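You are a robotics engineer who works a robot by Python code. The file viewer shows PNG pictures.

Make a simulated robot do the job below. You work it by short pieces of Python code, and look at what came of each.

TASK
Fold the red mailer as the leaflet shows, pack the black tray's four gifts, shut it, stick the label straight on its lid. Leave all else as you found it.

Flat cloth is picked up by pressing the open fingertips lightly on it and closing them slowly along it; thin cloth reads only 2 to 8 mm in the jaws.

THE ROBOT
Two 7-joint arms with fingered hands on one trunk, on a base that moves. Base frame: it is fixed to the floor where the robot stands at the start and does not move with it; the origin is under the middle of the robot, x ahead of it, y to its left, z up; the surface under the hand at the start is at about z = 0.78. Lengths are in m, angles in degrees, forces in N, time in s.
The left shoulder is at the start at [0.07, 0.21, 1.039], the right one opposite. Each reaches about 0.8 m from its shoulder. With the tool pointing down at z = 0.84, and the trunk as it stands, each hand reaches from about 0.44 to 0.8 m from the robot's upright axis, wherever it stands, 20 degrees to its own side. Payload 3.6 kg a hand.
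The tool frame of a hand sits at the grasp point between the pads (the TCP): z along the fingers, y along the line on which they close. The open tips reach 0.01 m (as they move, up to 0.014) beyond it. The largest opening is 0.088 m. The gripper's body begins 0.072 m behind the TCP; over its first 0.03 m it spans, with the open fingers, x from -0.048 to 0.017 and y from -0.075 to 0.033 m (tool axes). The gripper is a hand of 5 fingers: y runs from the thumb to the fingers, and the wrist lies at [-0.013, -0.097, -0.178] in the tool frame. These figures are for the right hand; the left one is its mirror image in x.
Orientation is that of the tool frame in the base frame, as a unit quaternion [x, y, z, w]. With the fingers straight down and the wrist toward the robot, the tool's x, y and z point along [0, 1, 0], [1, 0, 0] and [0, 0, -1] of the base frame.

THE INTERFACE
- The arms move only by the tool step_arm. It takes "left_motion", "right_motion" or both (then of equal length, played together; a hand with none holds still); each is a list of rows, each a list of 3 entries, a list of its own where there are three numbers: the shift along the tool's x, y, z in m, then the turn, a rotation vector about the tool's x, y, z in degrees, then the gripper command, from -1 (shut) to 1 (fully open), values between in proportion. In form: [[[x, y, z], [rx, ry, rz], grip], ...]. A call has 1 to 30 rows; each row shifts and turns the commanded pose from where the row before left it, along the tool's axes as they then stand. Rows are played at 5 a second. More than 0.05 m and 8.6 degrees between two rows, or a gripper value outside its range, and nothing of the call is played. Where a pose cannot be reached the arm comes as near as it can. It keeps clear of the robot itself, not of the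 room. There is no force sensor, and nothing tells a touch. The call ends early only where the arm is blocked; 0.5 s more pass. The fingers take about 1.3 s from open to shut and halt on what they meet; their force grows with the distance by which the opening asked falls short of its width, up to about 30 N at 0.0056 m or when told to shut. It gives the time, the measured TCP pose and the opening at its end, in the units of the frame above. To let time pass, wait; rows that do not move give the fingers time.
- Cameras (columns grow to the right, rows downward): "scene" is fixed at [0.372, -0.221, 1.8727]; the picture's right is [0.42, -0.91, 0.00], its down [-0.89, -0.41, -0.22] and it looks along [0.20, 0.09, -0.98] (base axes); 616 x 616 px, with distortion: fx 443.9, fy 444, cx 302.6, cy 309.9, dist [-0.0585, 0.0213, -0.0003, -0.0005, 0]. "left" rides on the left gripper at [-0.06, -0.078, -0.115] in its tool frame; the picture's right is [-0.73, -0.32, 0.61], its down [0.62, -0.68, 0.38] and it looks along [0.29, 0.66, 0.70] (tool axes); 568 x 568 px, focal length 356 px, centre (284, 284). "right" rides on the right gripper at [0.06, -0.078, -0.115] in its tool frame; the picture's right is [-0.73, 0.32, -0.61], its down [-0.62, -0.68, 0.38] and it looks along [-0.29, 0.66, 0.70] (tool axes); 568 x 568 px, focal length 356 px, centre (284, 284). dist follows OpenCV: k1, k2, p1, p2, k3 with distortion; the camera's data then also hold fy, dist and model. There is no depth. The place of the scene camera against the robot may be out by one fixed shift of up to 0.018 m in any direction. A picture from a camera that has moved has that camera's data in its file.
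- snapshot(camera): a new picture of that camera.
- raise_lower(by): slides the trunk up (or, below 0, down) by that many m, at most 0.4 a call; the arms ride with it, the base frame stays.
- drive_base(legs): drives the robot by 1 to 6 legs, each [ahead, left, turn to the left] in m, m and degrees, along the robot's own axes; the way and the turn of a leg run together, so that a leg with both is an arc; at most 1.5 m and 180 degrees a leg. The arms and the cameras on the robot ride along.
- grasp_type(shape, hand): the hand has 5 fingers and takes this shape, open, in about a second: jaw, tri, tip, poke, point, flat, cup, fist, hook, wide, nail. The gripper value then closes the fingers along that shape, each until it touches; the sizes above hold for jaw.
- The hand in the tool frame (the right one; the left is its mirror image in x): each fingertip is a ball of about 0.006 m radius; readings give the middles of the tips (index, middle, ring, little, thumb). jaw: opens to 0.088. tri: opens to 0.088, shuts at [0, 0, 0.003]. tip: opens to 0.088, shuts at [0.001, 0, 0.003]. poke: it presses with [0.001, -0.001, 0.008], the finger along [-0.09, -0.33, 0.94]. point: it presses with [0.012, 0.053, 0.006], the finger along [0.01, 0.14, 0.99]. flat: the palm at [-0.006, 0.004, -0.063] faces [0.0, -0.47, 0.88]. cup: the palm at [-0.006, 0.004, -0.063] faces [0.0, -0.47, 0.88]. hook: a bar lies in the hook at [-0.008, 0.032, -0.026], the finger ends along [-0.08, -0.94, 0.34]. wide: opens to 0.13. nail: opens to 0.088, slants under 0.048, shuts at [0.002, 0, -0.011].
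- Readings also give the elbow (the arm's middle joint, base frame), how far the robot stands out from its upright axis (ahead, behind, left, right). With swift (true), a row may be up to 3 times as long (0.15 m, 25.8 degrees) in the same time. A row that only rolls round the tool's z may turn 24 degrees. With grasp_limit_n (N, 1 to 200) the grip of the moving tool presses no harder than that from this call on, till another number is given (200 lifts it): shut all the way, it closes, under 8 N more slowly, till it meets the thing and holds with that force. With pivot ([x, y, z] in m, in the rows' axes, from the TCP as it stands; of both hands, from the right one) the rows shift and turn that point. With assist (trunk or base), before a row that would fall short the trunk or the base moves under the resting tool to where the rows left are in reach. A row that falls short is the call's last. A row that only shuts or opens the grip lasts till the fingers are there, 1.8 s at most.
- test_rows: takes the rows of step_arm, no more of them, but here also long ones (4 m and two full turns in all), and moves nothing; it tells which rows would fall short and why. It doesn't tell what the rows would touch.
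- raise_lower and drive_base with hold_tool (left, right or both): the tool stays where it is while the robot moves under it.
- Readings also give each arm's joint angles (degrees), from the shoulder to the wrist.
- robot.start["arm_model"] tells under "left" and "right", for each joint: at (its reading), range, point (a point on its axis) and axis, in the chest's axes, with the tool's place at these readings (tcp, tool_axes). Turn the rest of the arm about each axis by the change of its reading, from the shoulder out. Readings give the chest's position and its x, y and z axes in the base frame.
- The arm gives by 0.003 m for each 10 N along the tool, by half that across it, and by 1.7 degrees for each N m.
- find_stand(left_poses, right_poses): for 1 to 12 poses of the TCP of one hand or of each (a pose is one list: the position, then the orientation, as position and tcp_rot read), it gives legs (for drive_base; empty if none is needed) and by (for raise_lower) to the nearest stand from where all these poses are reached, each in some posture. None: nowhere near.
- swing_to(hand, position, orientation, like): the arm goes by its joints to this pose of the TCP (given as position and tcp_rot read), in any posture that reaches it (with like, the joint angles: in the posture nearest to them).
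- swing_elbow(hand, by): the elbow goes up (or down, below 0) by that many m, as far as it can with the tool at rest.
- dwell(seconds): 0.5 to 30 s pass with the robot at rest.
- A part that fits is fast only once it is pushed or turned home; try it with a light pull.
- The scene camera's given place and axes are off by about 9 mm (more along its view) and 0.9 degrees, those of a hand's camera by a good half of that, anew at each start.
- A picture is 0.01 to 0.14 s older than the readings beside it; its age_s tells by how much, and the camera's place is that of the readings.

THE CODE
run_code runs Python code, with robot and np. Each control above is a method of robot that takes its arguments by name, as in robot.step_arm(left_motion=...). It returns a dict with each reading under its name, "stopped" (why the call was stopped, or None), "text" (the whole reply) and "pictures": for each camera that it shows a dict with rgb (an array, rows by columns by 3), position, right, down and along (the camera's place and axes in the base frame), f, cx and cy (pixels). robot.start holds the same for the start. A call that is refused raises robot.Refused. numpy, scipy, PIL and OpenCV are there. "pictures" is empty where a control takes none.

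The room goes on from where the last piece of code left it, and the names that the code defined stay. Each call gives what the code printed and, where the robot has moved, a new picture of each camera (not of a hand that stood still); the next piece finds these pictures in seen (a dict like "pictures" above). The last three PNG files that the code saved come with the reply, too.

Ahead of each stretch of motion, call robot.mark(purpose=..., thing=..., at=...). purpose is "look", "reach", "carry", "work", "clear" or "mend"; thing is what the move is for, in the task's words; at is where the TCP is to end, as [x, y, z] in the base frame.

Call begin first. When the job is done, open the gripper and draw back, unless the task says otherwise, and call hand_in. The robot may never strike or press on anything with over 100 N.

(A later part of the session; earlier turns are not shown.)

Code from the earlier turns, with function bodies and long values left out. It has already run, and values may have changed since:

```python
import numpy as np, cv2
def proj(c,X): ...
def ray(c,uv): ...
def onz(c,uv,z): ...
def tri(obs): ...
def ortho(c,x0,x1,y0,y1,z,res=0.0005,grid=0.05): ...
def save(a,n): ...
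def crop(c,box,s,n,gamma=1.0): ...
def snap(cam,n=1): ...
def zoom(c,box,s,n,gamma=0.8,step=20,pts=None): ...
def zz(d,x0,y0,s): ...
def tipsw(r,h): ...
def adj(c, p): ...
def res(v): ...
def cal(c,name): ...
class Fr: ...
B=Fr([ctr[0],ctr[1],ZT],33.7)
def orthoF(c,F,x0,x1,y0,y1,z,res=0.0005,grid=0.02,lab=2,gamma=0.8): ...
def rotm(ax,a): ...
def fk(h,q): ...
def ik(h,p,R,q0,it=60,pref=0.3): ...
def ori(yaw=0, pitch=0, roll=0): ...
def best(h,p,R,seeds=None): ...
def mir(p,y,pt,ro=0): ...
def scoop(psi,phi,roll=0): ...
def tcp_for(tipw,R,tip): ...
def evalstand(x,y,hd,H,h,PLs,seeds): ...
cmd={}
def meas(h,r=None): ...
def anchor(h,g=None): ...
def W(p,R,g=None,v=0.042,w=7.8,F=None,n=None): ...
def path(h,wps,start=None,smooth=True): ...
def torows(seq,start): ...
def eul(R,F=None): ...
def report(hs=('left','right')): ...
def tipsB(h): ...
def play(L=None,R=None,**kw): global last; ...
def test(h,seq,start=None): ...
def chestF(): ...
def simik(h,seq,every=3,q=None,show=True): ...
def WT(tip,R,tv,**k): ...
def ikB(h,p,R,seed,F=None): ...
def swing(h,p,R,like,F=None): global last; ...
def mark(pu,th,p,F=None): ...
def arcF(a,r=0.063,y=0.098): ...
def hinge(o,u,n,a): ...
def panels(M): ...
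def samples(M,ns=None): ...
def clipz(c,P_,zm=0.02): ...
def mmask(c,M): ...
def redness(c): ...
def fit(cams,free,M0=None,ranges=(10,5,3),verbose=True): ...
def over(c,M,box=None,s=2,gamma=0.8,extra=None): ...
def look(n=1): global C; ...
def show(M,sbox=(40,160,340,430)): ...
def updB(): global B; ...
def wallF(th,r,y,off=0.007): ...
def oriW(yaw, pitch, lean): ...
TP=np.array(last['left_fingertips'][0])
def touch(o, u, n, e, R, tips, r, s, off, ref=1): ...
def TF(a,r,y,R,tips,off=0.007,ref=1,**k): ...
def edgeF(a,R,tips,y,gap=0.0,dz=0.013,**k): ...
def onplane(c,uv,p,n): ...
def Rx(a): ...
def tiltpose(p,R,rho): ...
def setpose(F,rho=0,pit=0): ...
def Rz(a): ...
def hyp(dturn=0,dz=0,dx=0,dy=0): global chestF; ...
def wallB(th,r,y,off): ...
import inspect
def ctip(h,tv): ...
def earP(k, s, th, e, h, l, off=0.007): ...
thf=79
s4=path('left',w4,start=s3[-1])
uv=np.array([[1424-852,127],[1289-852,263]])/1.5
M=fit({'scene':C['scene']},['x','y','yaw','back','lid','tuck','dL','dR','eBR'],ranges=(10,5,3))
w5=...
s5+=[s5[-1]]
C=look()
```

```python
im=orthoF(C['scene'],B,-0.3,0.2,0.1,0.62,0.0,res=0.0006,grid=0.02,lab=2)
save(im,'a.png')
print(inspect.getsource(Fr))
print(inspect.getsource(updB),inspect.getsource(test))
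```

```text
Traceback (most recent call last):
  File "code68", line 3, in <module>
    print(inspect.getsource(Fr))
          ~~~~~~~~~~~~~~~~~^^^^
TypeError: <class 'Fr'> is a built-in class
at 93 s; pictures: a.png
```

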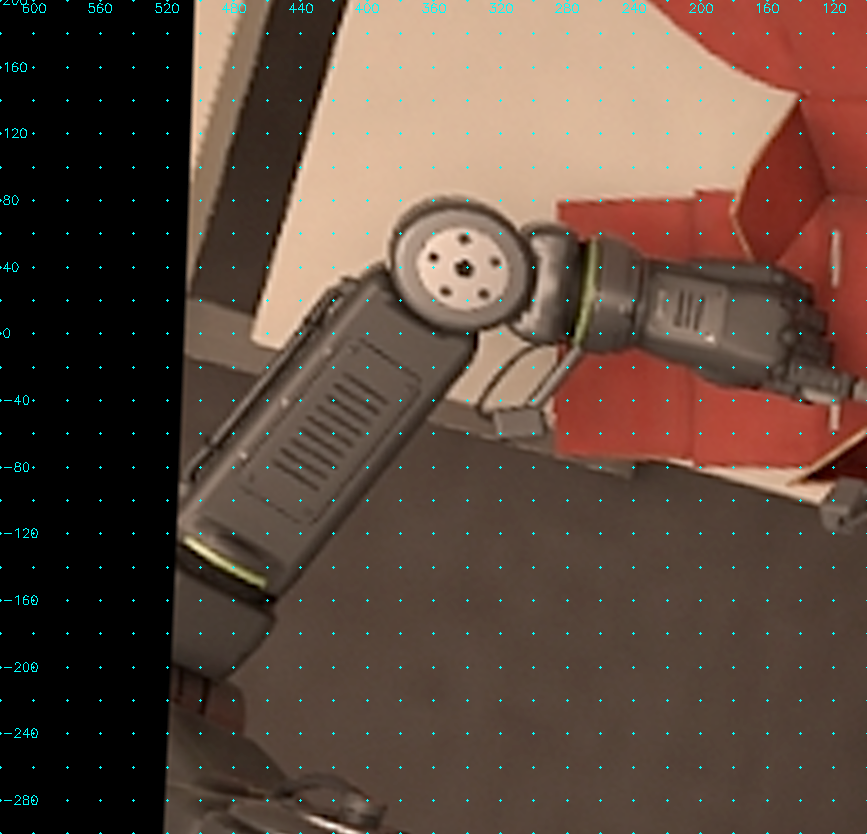

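```python
def chain(al,ph,s=1):
    # returns c3 (y,z), direction d, outer normal m of the inner wall, for left side; s=-1 mirrors
    a=np.radians(al);b=np.radians(al+ph/2);c=np.radians(al+ph)
    c3=np.array([0,0.126+0.077*np.cos(a)+0.007*np.cos(b),0.001+0.077*np.sin(a)+0.007*np.sin(b)])
    d=np.array([0,np.cos(c),np.sin(c)]);m=np.array([0,np.sin(c),-np.cos(c)])
    S=np.array([1,s,1]);return c3*S,d*S,m*S
def tipsg(g,left=True):
    O=np.array([[0.005,0.049,0.002],[-0.009,0.05,0.003],[-0.023,0.05,0],[-0.036,0.048,-0.016],[0,-0.05,0.001]])
    Sx=np.array([[0.005,0.006,0.003],[-0.009,0.006,0.003],[-0.023,0.006,0],[-0.036,0.008,-0.01],[0,-0.007,0.003]])
    t=Sx+(O-Sx)*(g+1)/2
    return t*([-1,1,1] if left else [1,1,1])
def sideW(al,ph,r,x,hd,pt,g,off=0.007,s=1,F=None,**k):
    c3,d,m=chain(al,ph,s);R=ori(hd*s,pt)
    p=touch(c3,d,m,np.array([1.,0,0]),R,tipsg(g,s>0)[:3],r,x,off)
    return W(p,R,g=g,F=F,**k)
Bn=Fr(B.w((-0.024,0,0)),33.7+M['yaw'])
print(B.w((0,0,0)),Bn.w((0,0,0)),np.abs(Bn.R-B.R).max())
lift=[(0,0,0.052,-0.058,-35,56,0.7,0.030),(12,0,0.052,-0.058,-40,56,0.7,0.022),(30,2,0.052,-0.056,-55,54,0.7,0.010),(48,4,0.054,-0.045,-70,52,0.7,0.007),(68,6,0.056,-0.02,-84,50,0.7,0.007),(86,14,0.056,-0.002,-90,48,0.7,0.007)]
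fold=[(92,35,0.055,0,-90,42,0.7),(92,62,0.052,0,-90,35,0.7),(91,90,0.049,0,-90,27,0.6),(90,115,0.046,0,-90,19,0.25),(90,140,0.043,0,-90,12,-0.2),(90,160,0.041,0,-90,6,-0.55)]
wl=[sideW(*a,F=Bn,v=0.025) for a in lift]+[sideW(*a,F=Bn,v=0.02) for a in fold]
for w in wl:
    t=Bn.l(w['p']+ (w['R']@tipsg(w['g']).T).T) if False else np.array([Bn.l(w['p']+w['R']@tt) for tt in tipsg(w['g'])])
    print((t[[0,1,2,4]]*1000).round().tolist())
pre=WT((-0.115,0.285,-0.025),ori(-35,56),tipsg(0.7)[1],g=0.7,F=Bn)
wo=[WT(earP(-1,1,76,e,h,l),oriW(hd,pt,0),TP,v=0.035) for e,h,l,hd,pt in ((120,0.016,0.062,-94,23),(95,0.02,0.063,-88,25),(72,0.026,0.066,-82,28))]
wo+=[WT((-0.035,0.195,0.05),ori(-72,33),TP),WT((-0.12,0.28,0.05),ori(-48,46),TP)]
so=path('left',wo)
sp=path('left',[pre],start=so[-1])
sl=path('left',wl,start=sp[-1])
print(len(so),len(sp),len(sl))
simik('left',so+sp+sl,every=3)
Rr=ori(28,2)
wr=[W((-0.021,0.012,0.022),ori(8,2),g=-0.1),W((-0.012,-0.024,0.022),Rr),W((-0.012,-0.024,0.003),Rr,v=0.01),W((-0.012,-0.024,0.003),Rr,F=Bn,v=0.01)]
sr=path('right',wr,smooth=False);simik('right',sr,every=2)
```

```text
[0.4209 0.0528 0.7825] [0.4013 0.039  0.7825] 0.0
[[-67.0, 251.0, -31.0], [-58.0, 262.0, -31.0], [-52.0, 275.0, -29.0], [-104.0, 283.0, -102.0]]
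[[-68.0, 254.0, 6.0], [-58.0, 264.0, 6.0], [-51.0, 276.0, 8.0], [-102.0, 289.0, -65.0]]
[[-68.0, 243.0, 59.0], [-56.0, 250.0, 59.0], [-46.0, 260.0, 61.0], [-93.0, 288.0, -10.0]]
[[-59.0, 219.0, 100.0], [-45.0, 223.0, 100.0], [-33.0, 230.0, 102.0], [-72.0, 271.0, 33.0]]
[[-34.0, 179.0, 131.0], [-20.0, 180.0, 131.0], [-6.0, 183.0, 133.0], [-35.0, 235.0, 65.0]]
[[-16.0, 129.0, 141.0], [-2.0, 128.0, 141.0], [12.0, 130.0, 143.0], [-11.0, 188.0, 78.0]]
[[-14.0, 95.0, 133.0], [-0.0, 93.0, 133.0], [14.0, 95.0, 135.0], [-9.0, 159.0, 76.0]]
[[-14.0, 77.0, 113.0], [0.0, 76.0, 113.0], [14.0, 78.0, 115.0], [-9.0, 148.0, 64.0]]
[[-14.0, 72.0, 89.0], [0.0, 71.0, 89.0], [14.0, 72.0, 92.0], [-9.0, 145.0, 53.0]]
[[-14.0, 76.0, 69.0], [-0.0, 75.0, 69.0], [14.0, 76.0, 72.0], [-9.0, 140.0, 48.0]]
[[-14.0, 87.0, 52.0], [-0.0, 86.0, 52.0], [14.0, 87.0, 55.0], [-9.0, 133.0, 43.0]]
[[-14.0, 99.0, 43.0], [0.0, 98.0, 43.0], [14.0, 99.0, 46.0], [-9.0, 131.0, 40.0]]
8 3 20
0 [-14.  51.  -1. 104. 108. -61. -80.] e0.0 a0.0 m19 elb [-247.  447.  185.] wr [  7. 311. 135.]
3 [-39.  39.  26. 107. 118. -60. -88.] e0.0 a0.0 m20 elb [-356.  450.  182.] wr [-73. 411. 119.]
6 [-47.  12.  44. 109. 121. -68. -98.] e0.0 a0.0 m12 elb [-474.  365.  161.] wr [-208.  457.   82.]
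9 [ -46.   -3.   45.   96.  131.  -73. -119.] e0.0 a0.0 m8 elb [-506.  294.  150.] wr [-303.  437.   -5.]
12 [ -38.   -5.   42.   90.  130.  -69. -123.] e0.0 a0.0 m11 elb [-475.  269.  121.] wr [-271.  396.  -46.]
15 [ -42.    2.   42.  101.  129.  -70. -112.] e0.0 a0.0 m10 elb [-479.  310.  135.] wr [-239.  426.   14.]
18 [ -44.   19.   39.  109.  131.  -73. -100.] e0.0 a0.0 m8 elb [-441.  392.  159.] wr [-161.  442.   90.]
21 [-36.  38.  29. 109. 134. -72. -92.] e0.0 a0.0 m8 elb [-352.  445.  175.] wr [-64. 407. 140.]
24 [-24.  45.  16. 112. 127. -65. -84.] e0.0 a0.0 m15 elb [-294.  445.  172.] wr [-21. 340. 166.]
27 [-18.  54.   2. 118. 109. -53. -68.] e0.0 a0.0 m25 elb [-250.  459.  199.] wr [-20. 278. 186.]
30 [ -2.  64. -19. 123.  84. -53. -42.] e0.0 a0.0 m21 elb [-196.  462.  235.] wr [-20. 229. 211.]
min margin 6.2 bad 0
0 [  80.    6. -114.  103.   31.  -61.   89.] e0.0 a0.0 m20 elb [-184. -288.  312.] wr [-118.  -27.  196.]
2 [  78.   14. -112.  103.   34.  -48.   69.] e0.0 a0.0 m33 elb [-204. -327.  307.] wr [-100.  -76.  196.]
4 [  73.   16. -108.  101.   33.  -47.   62.] e0.0 a0.0 m34 elb [-214. -331.  284.] wr [-97. -84. 181.]
6 [  69.   18. -105.  104.   31.  -50.   60.] e0.0 a0.0 m31 elb [-226. -338.  266.] wr [-112.  -84.  177.]
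7 [  68.   19. -104.  106.   29.  -51.   60.] e0.0 a0.0 m29 elb [-232. -342.  259.] wr [-121.  -84.  177.]
min margin 20.0 bad 0
at 93 s; pictures: none, as the robot has not moved
```

```python
mark('reach','red mailer: corner of the left side wall',(-0.12,0.28,0.05))
hold=[tuple(cmd['right'])]*3
play(L=so,R=hold+sr)
last=robot.grasp_type(shape='jaw',hand='left');cmd['left'][2]=1.0
report()
C=look();M['eFL']=74;M['front']=76;M['x']-=24
M=fit({'scene':C['scene']},['x','y','yaw','back','lid','dL','dR','eBR'],ranges=(10,5,3));updB();show(M)
```

```text
t 96.1 rows 11
left tcp [-138.2  316.8   11.7] ypr [-47.5  46.   -0.1] err [-1.9  0.3  0.2] aerr [-0.1  0.1  0.5] open 0.0 q [ -55   10   43  107  134  -66 -110]
right tcp [-32.7 -20.9  10.9] ypr [28.7  1.4 -0. ] err [3.3 3.1 7.9] aerr [-0.3  0.5  0.7] open 0.0403 q [  80   14 -116  106   31  -46   72]
left tcp [-138.8  316.8   12. ] ypr [-47.5  46.   -0.1] err [-2.5  0.3  0.5] aerr [-0.1  0.1  0.5] open 0.0821 q [ -55   10   43  107  134  -66 -110]
right tcp [-32.7 -20.5  11.1] ypr [28.7  1.3 -0. ] err [3.3 3.5 8.1] aerr [-0.4  0.6  0.7] open 0.0405 q [  80   14 -116  106   31  -46   72]
{'x': -30.8, 'y': -35.5, 'yaw': 0.8, 'back': 60.2, 'lid': -3.5, 'dL': 4.4, 'dR': -0.2, 'eBR': 1.2} n [276] mad 0.34
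at 97 s; pictures: scene, right, left, a.png, b.png
```

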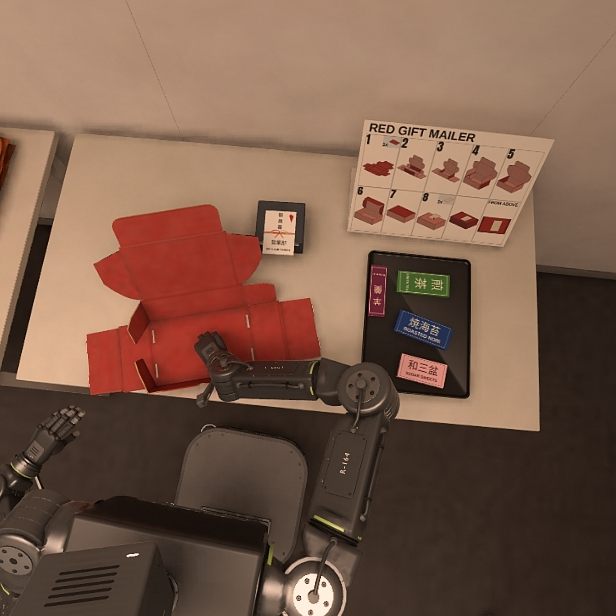

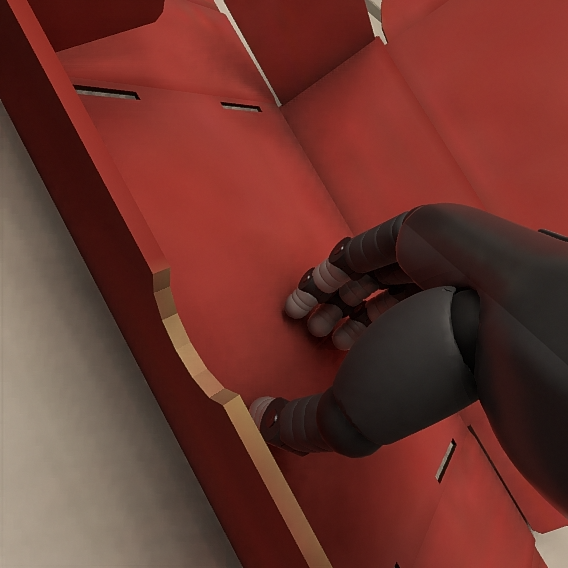

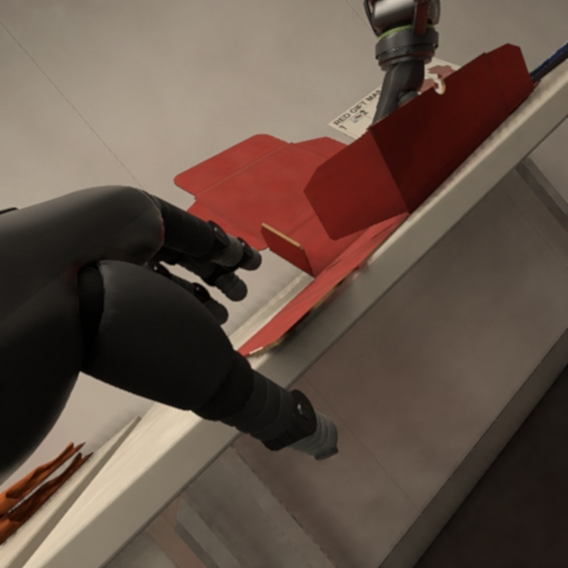

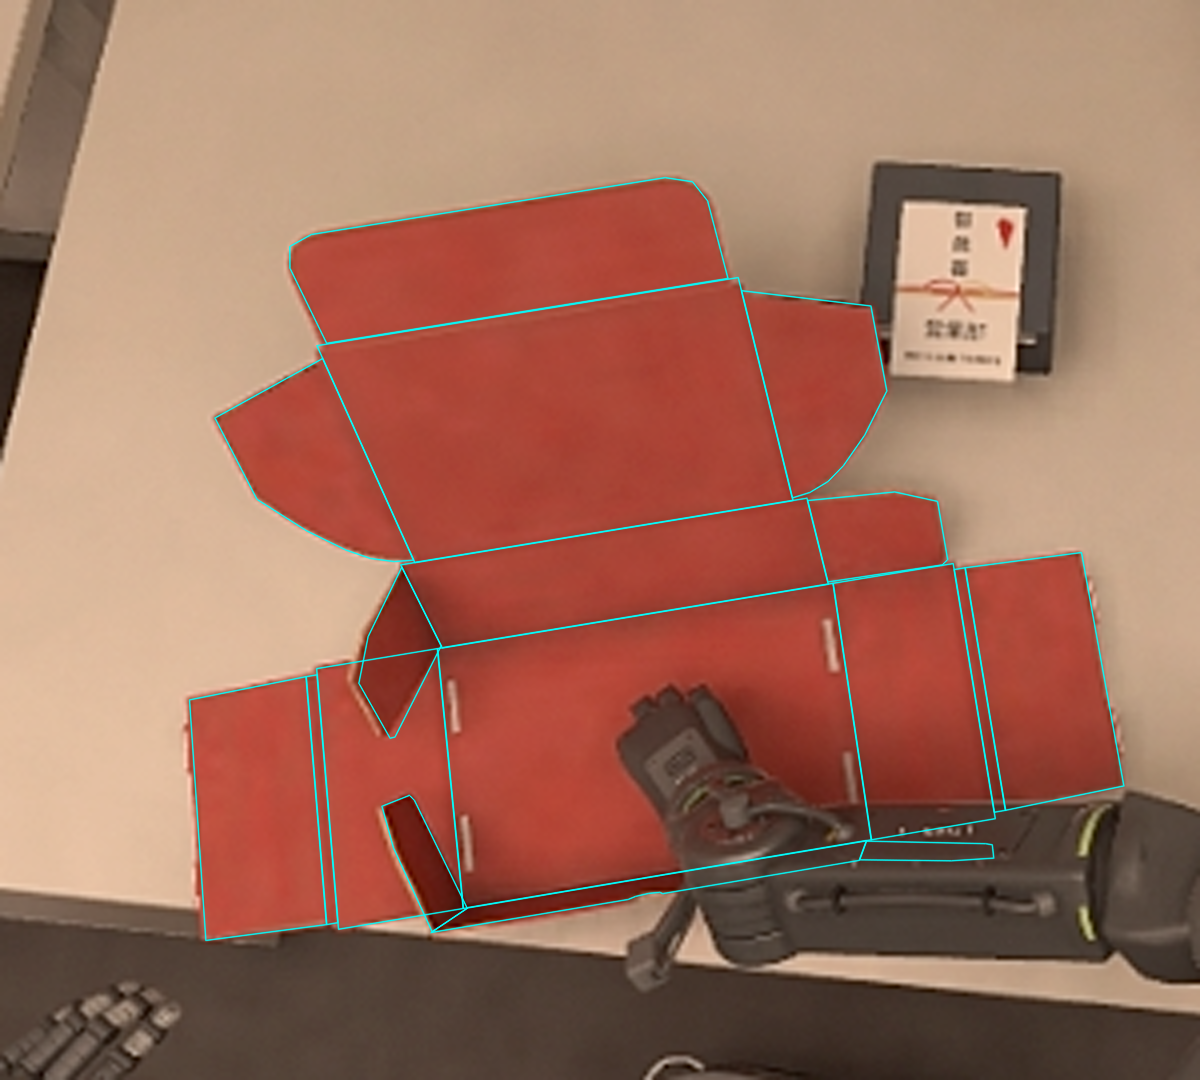

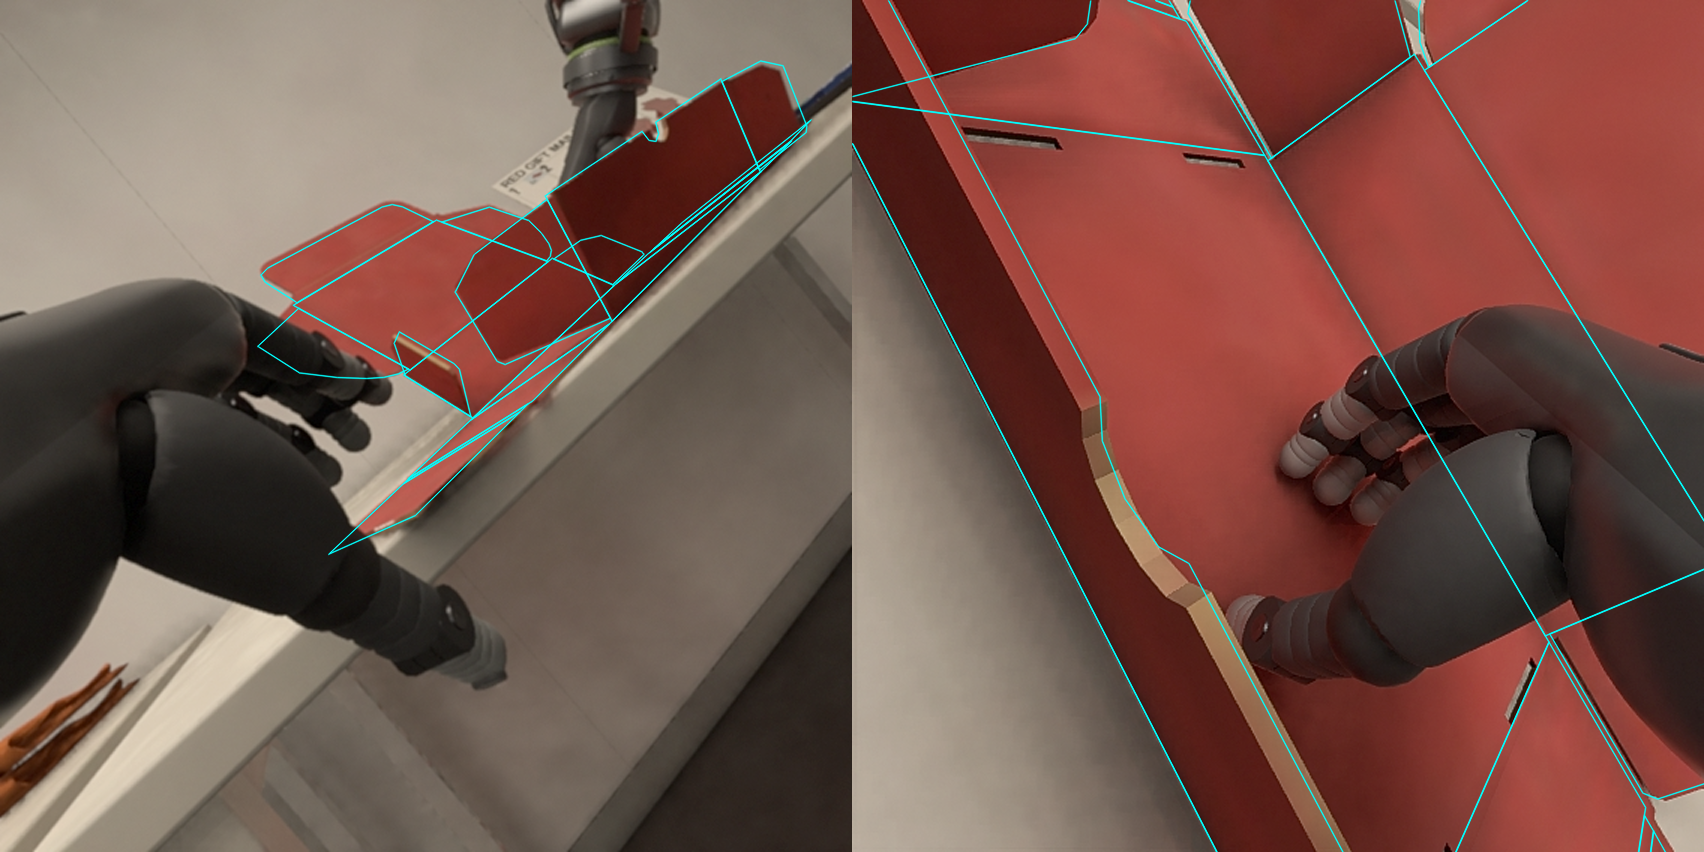

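```python
c=C['scene']
a=c['rgb'].astype(float).mean(2)
# table front edge from the scene picture
pts=[]
for u in list(range(20,85,6))+list(range(135,195,8))+list(range(245,330,10))+list(range(400,530,15)):
    v0=int(379+(u-17)*0.098)
    col=a[v0-6:v0+8,u];d=col[:-1]-col[1:];j=d.argmax();w=np.clip(d[max(j-1,0):j+2],0,None);v=v0-6+0.5+(np.arange(max(j-1,0),j+2)[:len(w)]@w)/w.sum()
    pts.append(B.l(onz(c,(u,v),0.782)))
pts=np.array(pts)*1000;k=np.polyfit(pts[:,1],pts[:,0],1);res=pts[:,0]-np.polyval(k,pts[:,1]);ok=np.abs(res)<3;k=np.polyfit(pts[ok,1],pts[ok,0],1)
print(k,np.polyval(k,[284.5,270,255]),ok.sum(),len(ok))
E=[B.w((np.polyval(k,y)/1000,y/1000,z)) for y in range(-100,460,20) for z in (-0.0005,)]
save(over(C['left'],M,(150,150,480,480),3,extra=E),'a.png')
```

```text
[   0.2736 -135.4556] [-57.6127 -61.5801 -65.6843] 37 37
at 97 s; pictures: a.png
```

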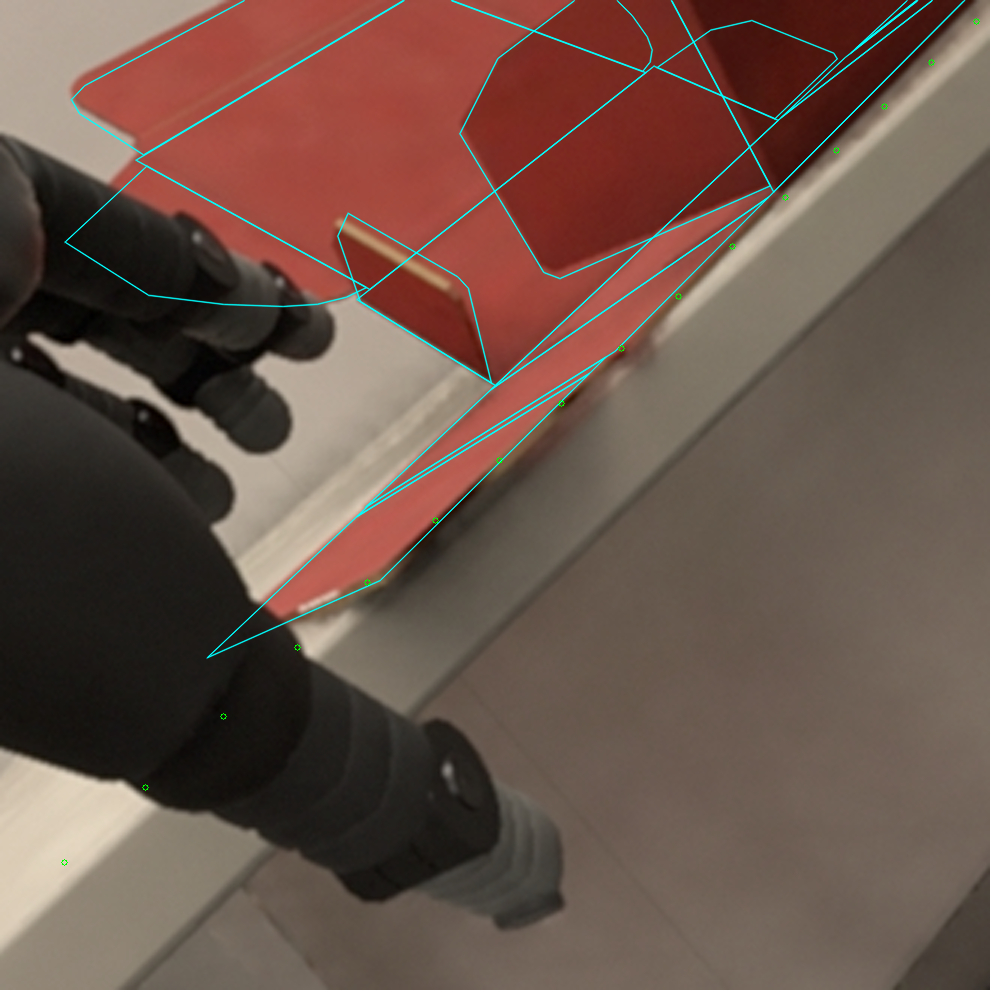

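```python
pre=WT((-0.092,0.272,-0.022),ori(-27,60),tipsg(0.7)[1],g=0.7,v=0.03)
sp=path('left',[pre]);simik('left',sp,every=2)
mark('reach','red mailer: corner of the left side wall',B.l(pre['p']))
play(L=sp)
print(tipsB('left'))
C=look()
save(over(C['left'],M,(120,100,480,460),3,extra=E),'a.png')
```

```text
0 [ -49.    4.   43.  103.  131.  -67. -112.] e0.0 a0.0 m14 elb [-504.  325.  162.] wr [-270.  448.   36.]
2 [ -41.   -7.   44.   96.  132.  -68. -121.] e0.0 a0.0 m12 elb [-492.  263.  131.] wr [-287.  403.  -23.]
3 [ -37.  -10.   44.   91.  134.  -69. -127.] e0.0 a0.0 m11 elb [-482.  239.  121.] wr [-292.  378.  -53.]
min margin 11.6 bad 0
t 98.5 rows 4
left tcp [-120.6  274.5  -56.4] ypr [-26.7  59.9   0.2] err [-2.9 -0.5  1.7] aerr [0.2 0.1 0.3] open 0.0767 q [ -43   -5   36   91  145  -64 -135]
[[-100.2  259.1  -24.3]
 [ -93.8  270.6  -21.2]
 [ -90.3  285.2  -18.4]
 [ -95.6  302.2  -13.4]
 [-138.4  283.8  -96.5]]
at 98 s; pictures: scene, left, a.png
```

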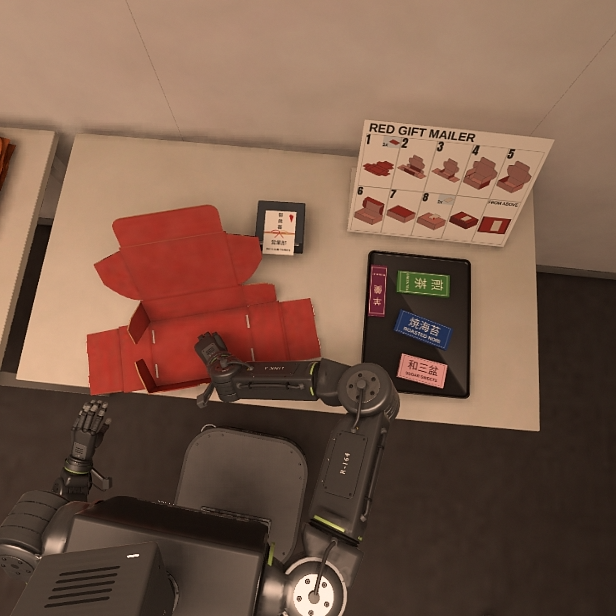

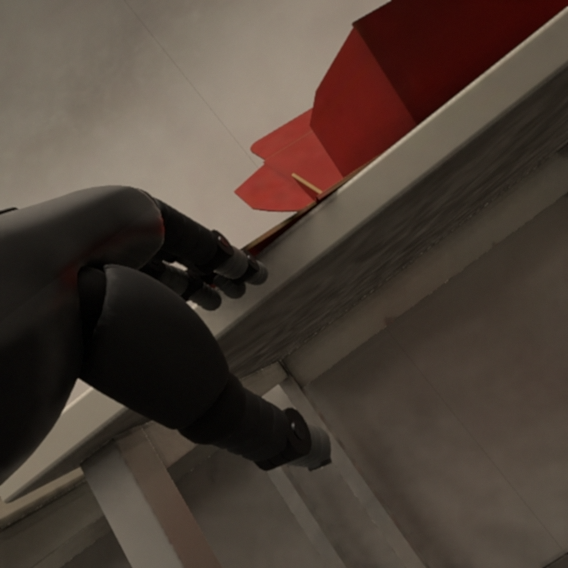

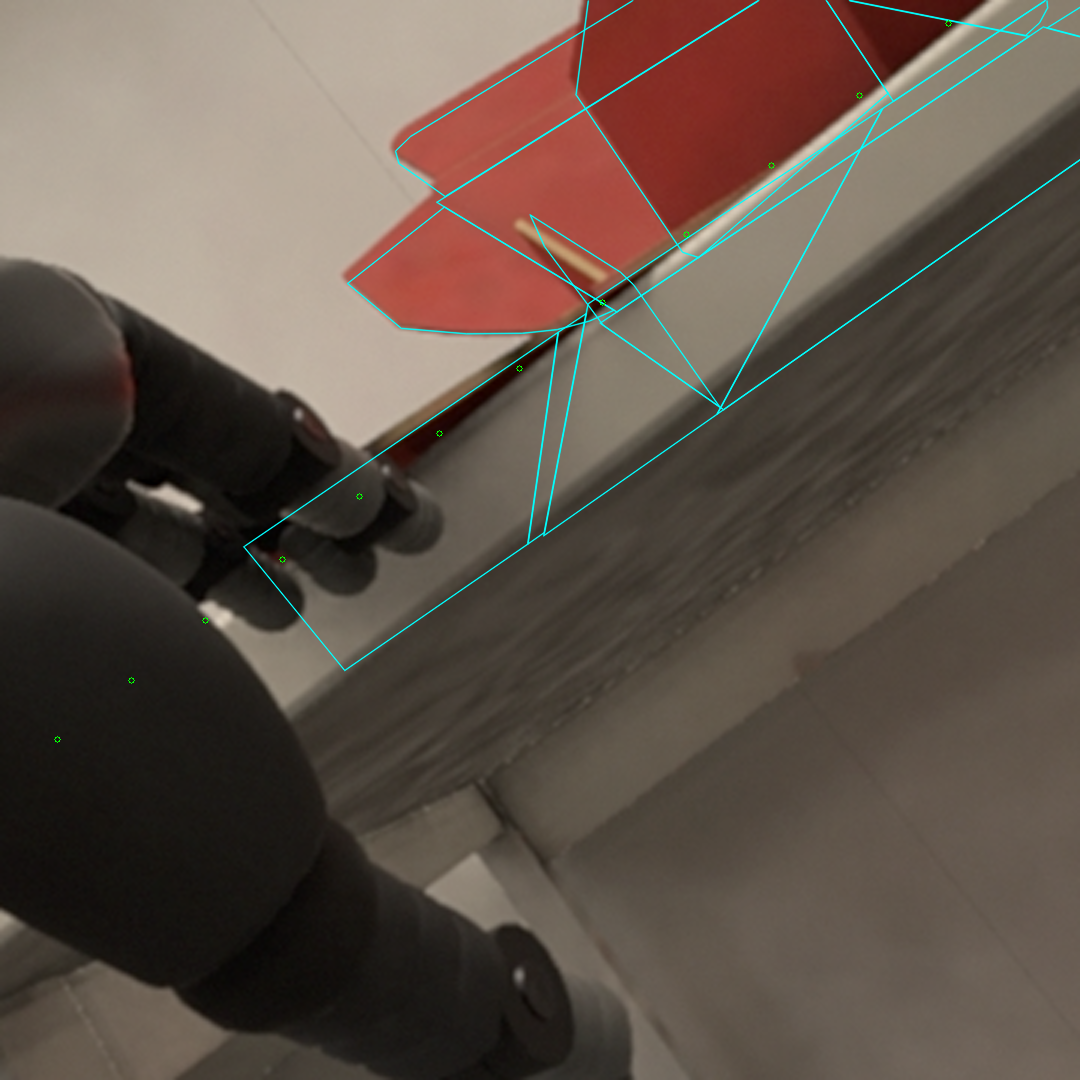

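```python
tm=tipsg(0.7)[1]
wl=[WT((-0.0688,0.2655,-0.021),ori(-27,60),tm,v=0.012),WT((-0.0688,0.2655,0.004),ori(-27,60),tm,v=0.013),WT((-0.062,0.262,0.026),ori(-35,58),tm,v=0.016)]
wl+=[sideW(30,2,0.052,-0.052,-50,55,0.7,0.011,v=0.02)]
sl=path('left',wl)
for p,R,g in sl: print((B.l(p+R@tm)*1000).round(1))
simik('left',sl,every=3)
mark('work','red mailer: raise the left side wall',B.l(wl[-1]['p']))
play(L=sl)
print(tipsB('left'))
C=look();M['sL']=30;show(M)
```

```text
[-77.1 267.8 -21.8]
[-69.  265.6 -21.2]
[-68.8 265.5 -14.7]
[-68.8 265.5   0.3]
[-66.6 264.   13.7]
[-61.5 261.5  27.8]
[-56.9 256.6  42.5]
[-52.  250.8  57.8]
0 [ -38.   -7.   39.   91.  138.  -65. -130.] e0.0 a0.0 m16 elb [-480.  255.  122.] wr [-277.  374.  -53.]
3 [ -36.  -10.   44.   97.  132.  -65. -123.] e0.0 a0.0 m12 elb [-480.  236.  120.] wr [-269.  372.  -31.]
6 [ -39.    1.   43.  103.  127.  -68. -108.] e0.0 a0.0 m13 elb [-470.  297.  126.] wr [-221.  415.   26.]
7 [ -39.    7.   41.  104.  127.  -69. -103.] e0.0 a0.0 m12 elb [-458.  328.  131.] wr [-196.  428.   47.]
min margin 12.0 bad 0
t 101.4 rows 8
left tcp [-80.1 266.6  25.6] ypr [-49.7  54.5  -0. ] err [-3.7  0.6  1.6] aerr [0.3 0.3 0.3] open 0.077 q [ -48   16   34  106  140  -60 -112]
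[[-65.4 242.2  55.2]
 [-55.3 251.5  59.5]
 [-45.7 262.   61.2]
 [-43.6 279.3  67.4]
 [-95.3 284.5 -10.8]]
at 101 s; pictures: scene, left, a.png, b.png
```

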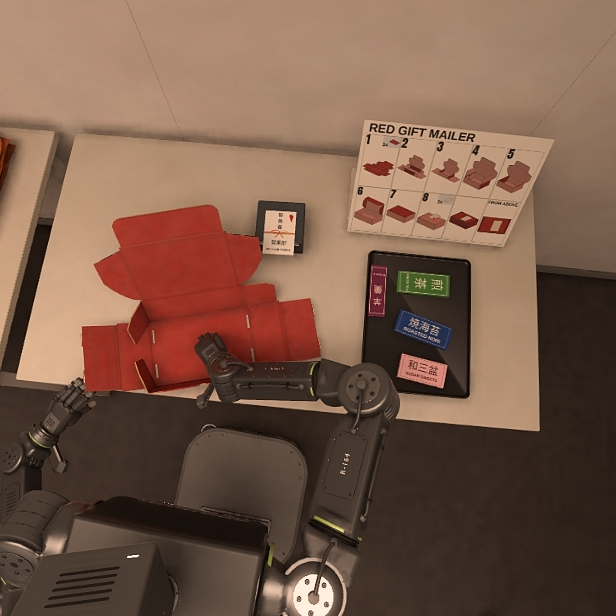

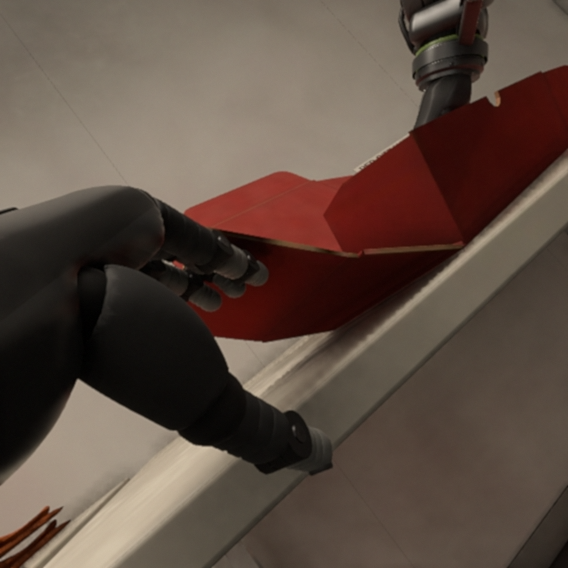

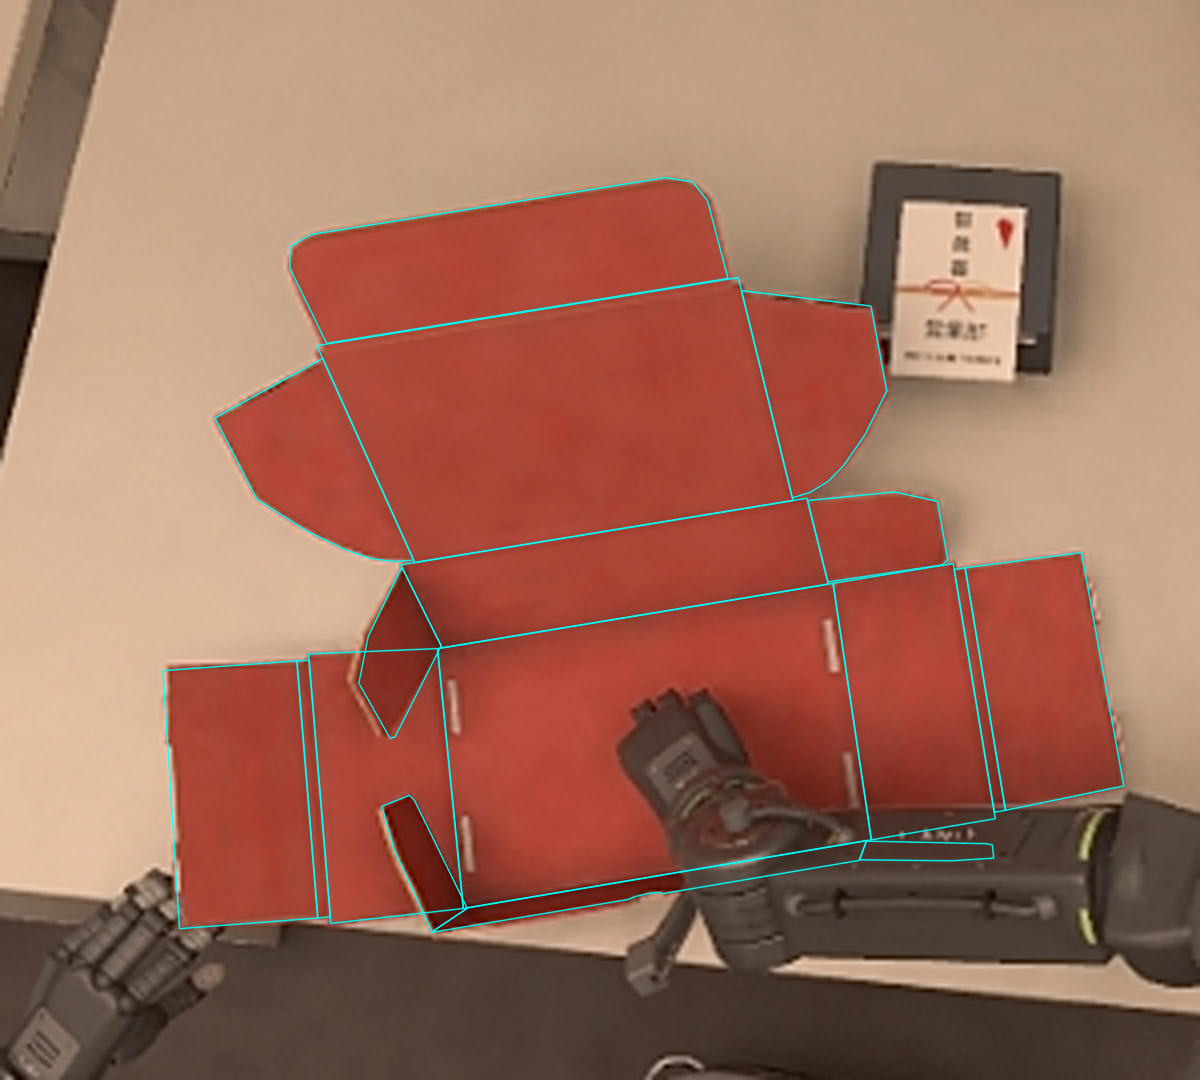

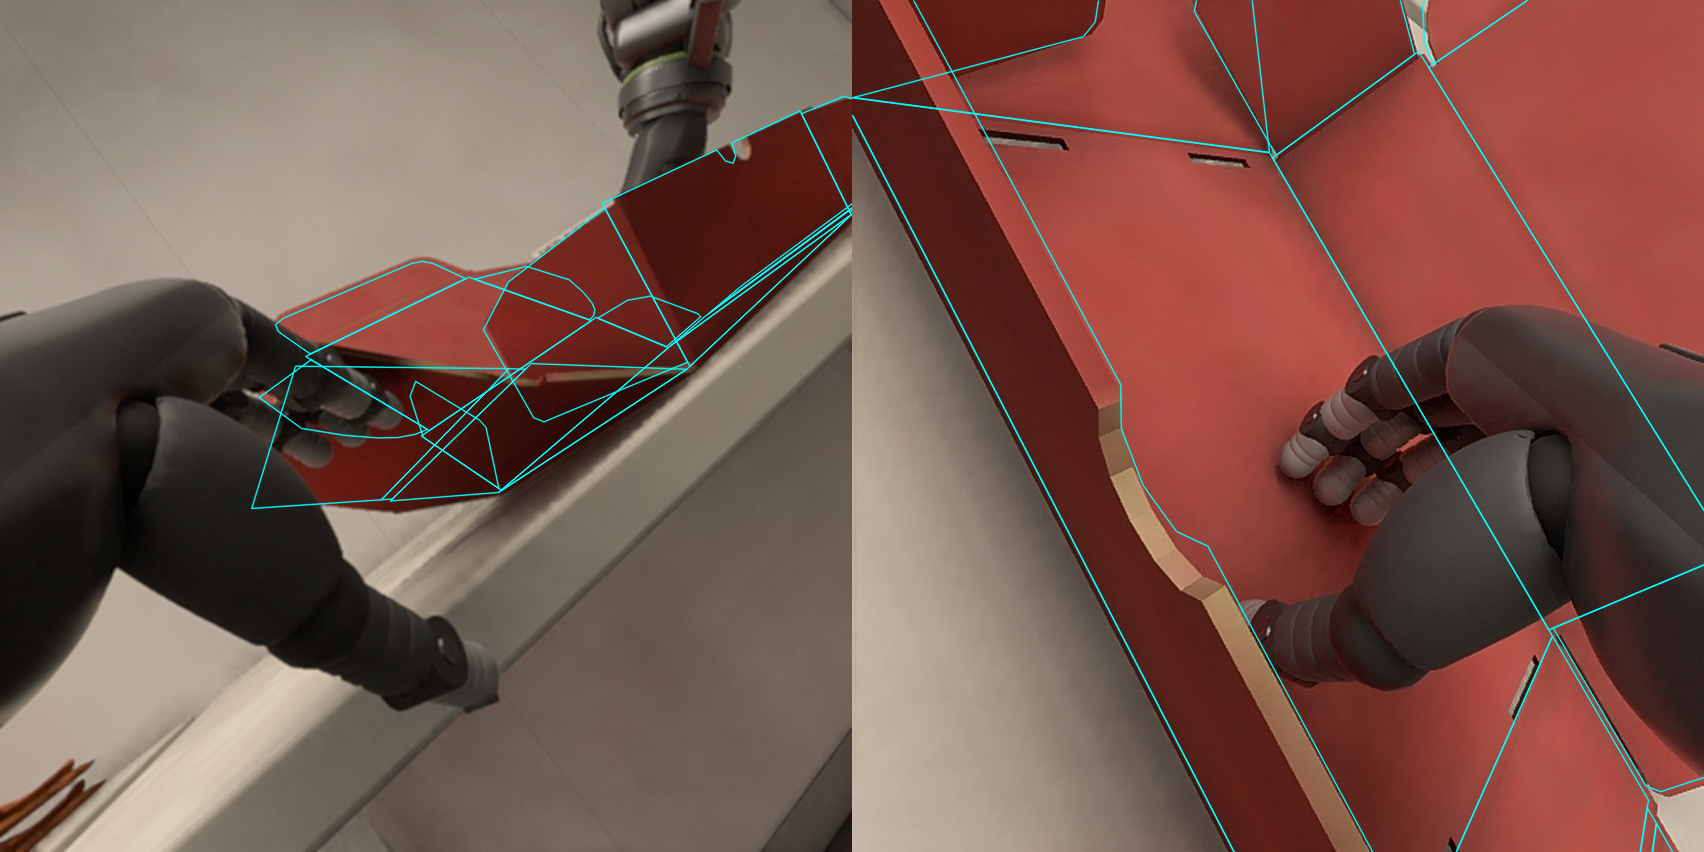

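```python
M['sL']=25;M['iL']=17
M=fit({'scene':C['scene'],'left':C['left']},['sL','iL'],ranges=(5,3))
wl=[sideW(*a,v=0.022) for a in ((40,27,0.052,-0.04,-66,53,0.7,0.007),(56,41,0.051,-0.018,-80,52,0.7,0.007),(70,58,0.05,0.0,-88,51,0.6,0.007))]
sl=path('left',wl)
for p,R,g in sl: print((np.array([B.l(p+R@t) for t in tipsg(g)[[1,4]]])*1000).round().tolist())
simik('left',sl,every=3)
```

```text
{'sL': 23.5, 'iL': 17.6} n [278, 220] mad 0.65
[[-48.0, 240.0, 77.0], [-85.0, 279.0, 7.0]]
[[-43.0, 228.0, 92.0], [-76.0, 271.0, 23.0]]
[[-37.0, 214.0, 104.0], [-66.0, 261.0, 36.0]]
[[-30.0, 198.0, 115.0], [-54.0, 247.0, 47.0]]
[[-21.0, 180.0, 122.0], [-42.0, 232.0, 54.0]]
[[-14.0, 163.0, 124.0], [-30.0, 216.0, 57.0]]
[[-7.0, 145.0, 124.0], [-20.0, 198.0, 59.0]]
[[-0.0, 126.0, 124.0], [-11.0, 179.0, 61.0]]
0 [ -44.   18.   36.  106.  134.  -65. -104.] e0.0 a0.0 m16 elb [-447.  379.  154.] wr [-172.  432.   68.]
3 [-36.  29.  32. 107. 131. -70. -94.] e0.0 a0.0 m10 elb [-383.  414.  154.] wr [-93. 418. 113.]
6 [-24.  40.  19. 104. 132. -70. -91.] e0.0 a0.0 m11 elb [-309.  429.  158.] wr [-23. 372. 129.]
7 [-19.  42.  13. 102. 132. -69. -90.] e0.0 a0.0 m11 elb [-286.  427.  157.] wr [ -4. 353. 130.]
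min margin 10.7 bad 0
at 101 s; pictures: none, as the robot has not moved
```

```python
mark('work','red mailer: raise the left side wall',B.l(wl[-1]['p']))
play(L=sl)
print(tipsB('left'))
C=look();M['sL']=70;M['iL']=58;M['eBL']=78;M['eFL']=78;show(M)
```

```text
t 103.6 rows 8
left tcp [ -9.9 151.5  95.1] ypr [-87.7  51.   -0.3] err [ 0.1 -2.4  1.3] aerr [-0.   0.3  0.3] open 0.0705 q [-21  43  13 104 134 -67 -91]
[[-13.3 123.9 122. ]
 [  1.  123.8 123.5]
 [ 14.1 127.3 127. ]
 [ 26.7 137.5 135.8]
 [-10.6 170.8  64.8]]
at 104 s; pictures: scene, left, a.png, b.png
```

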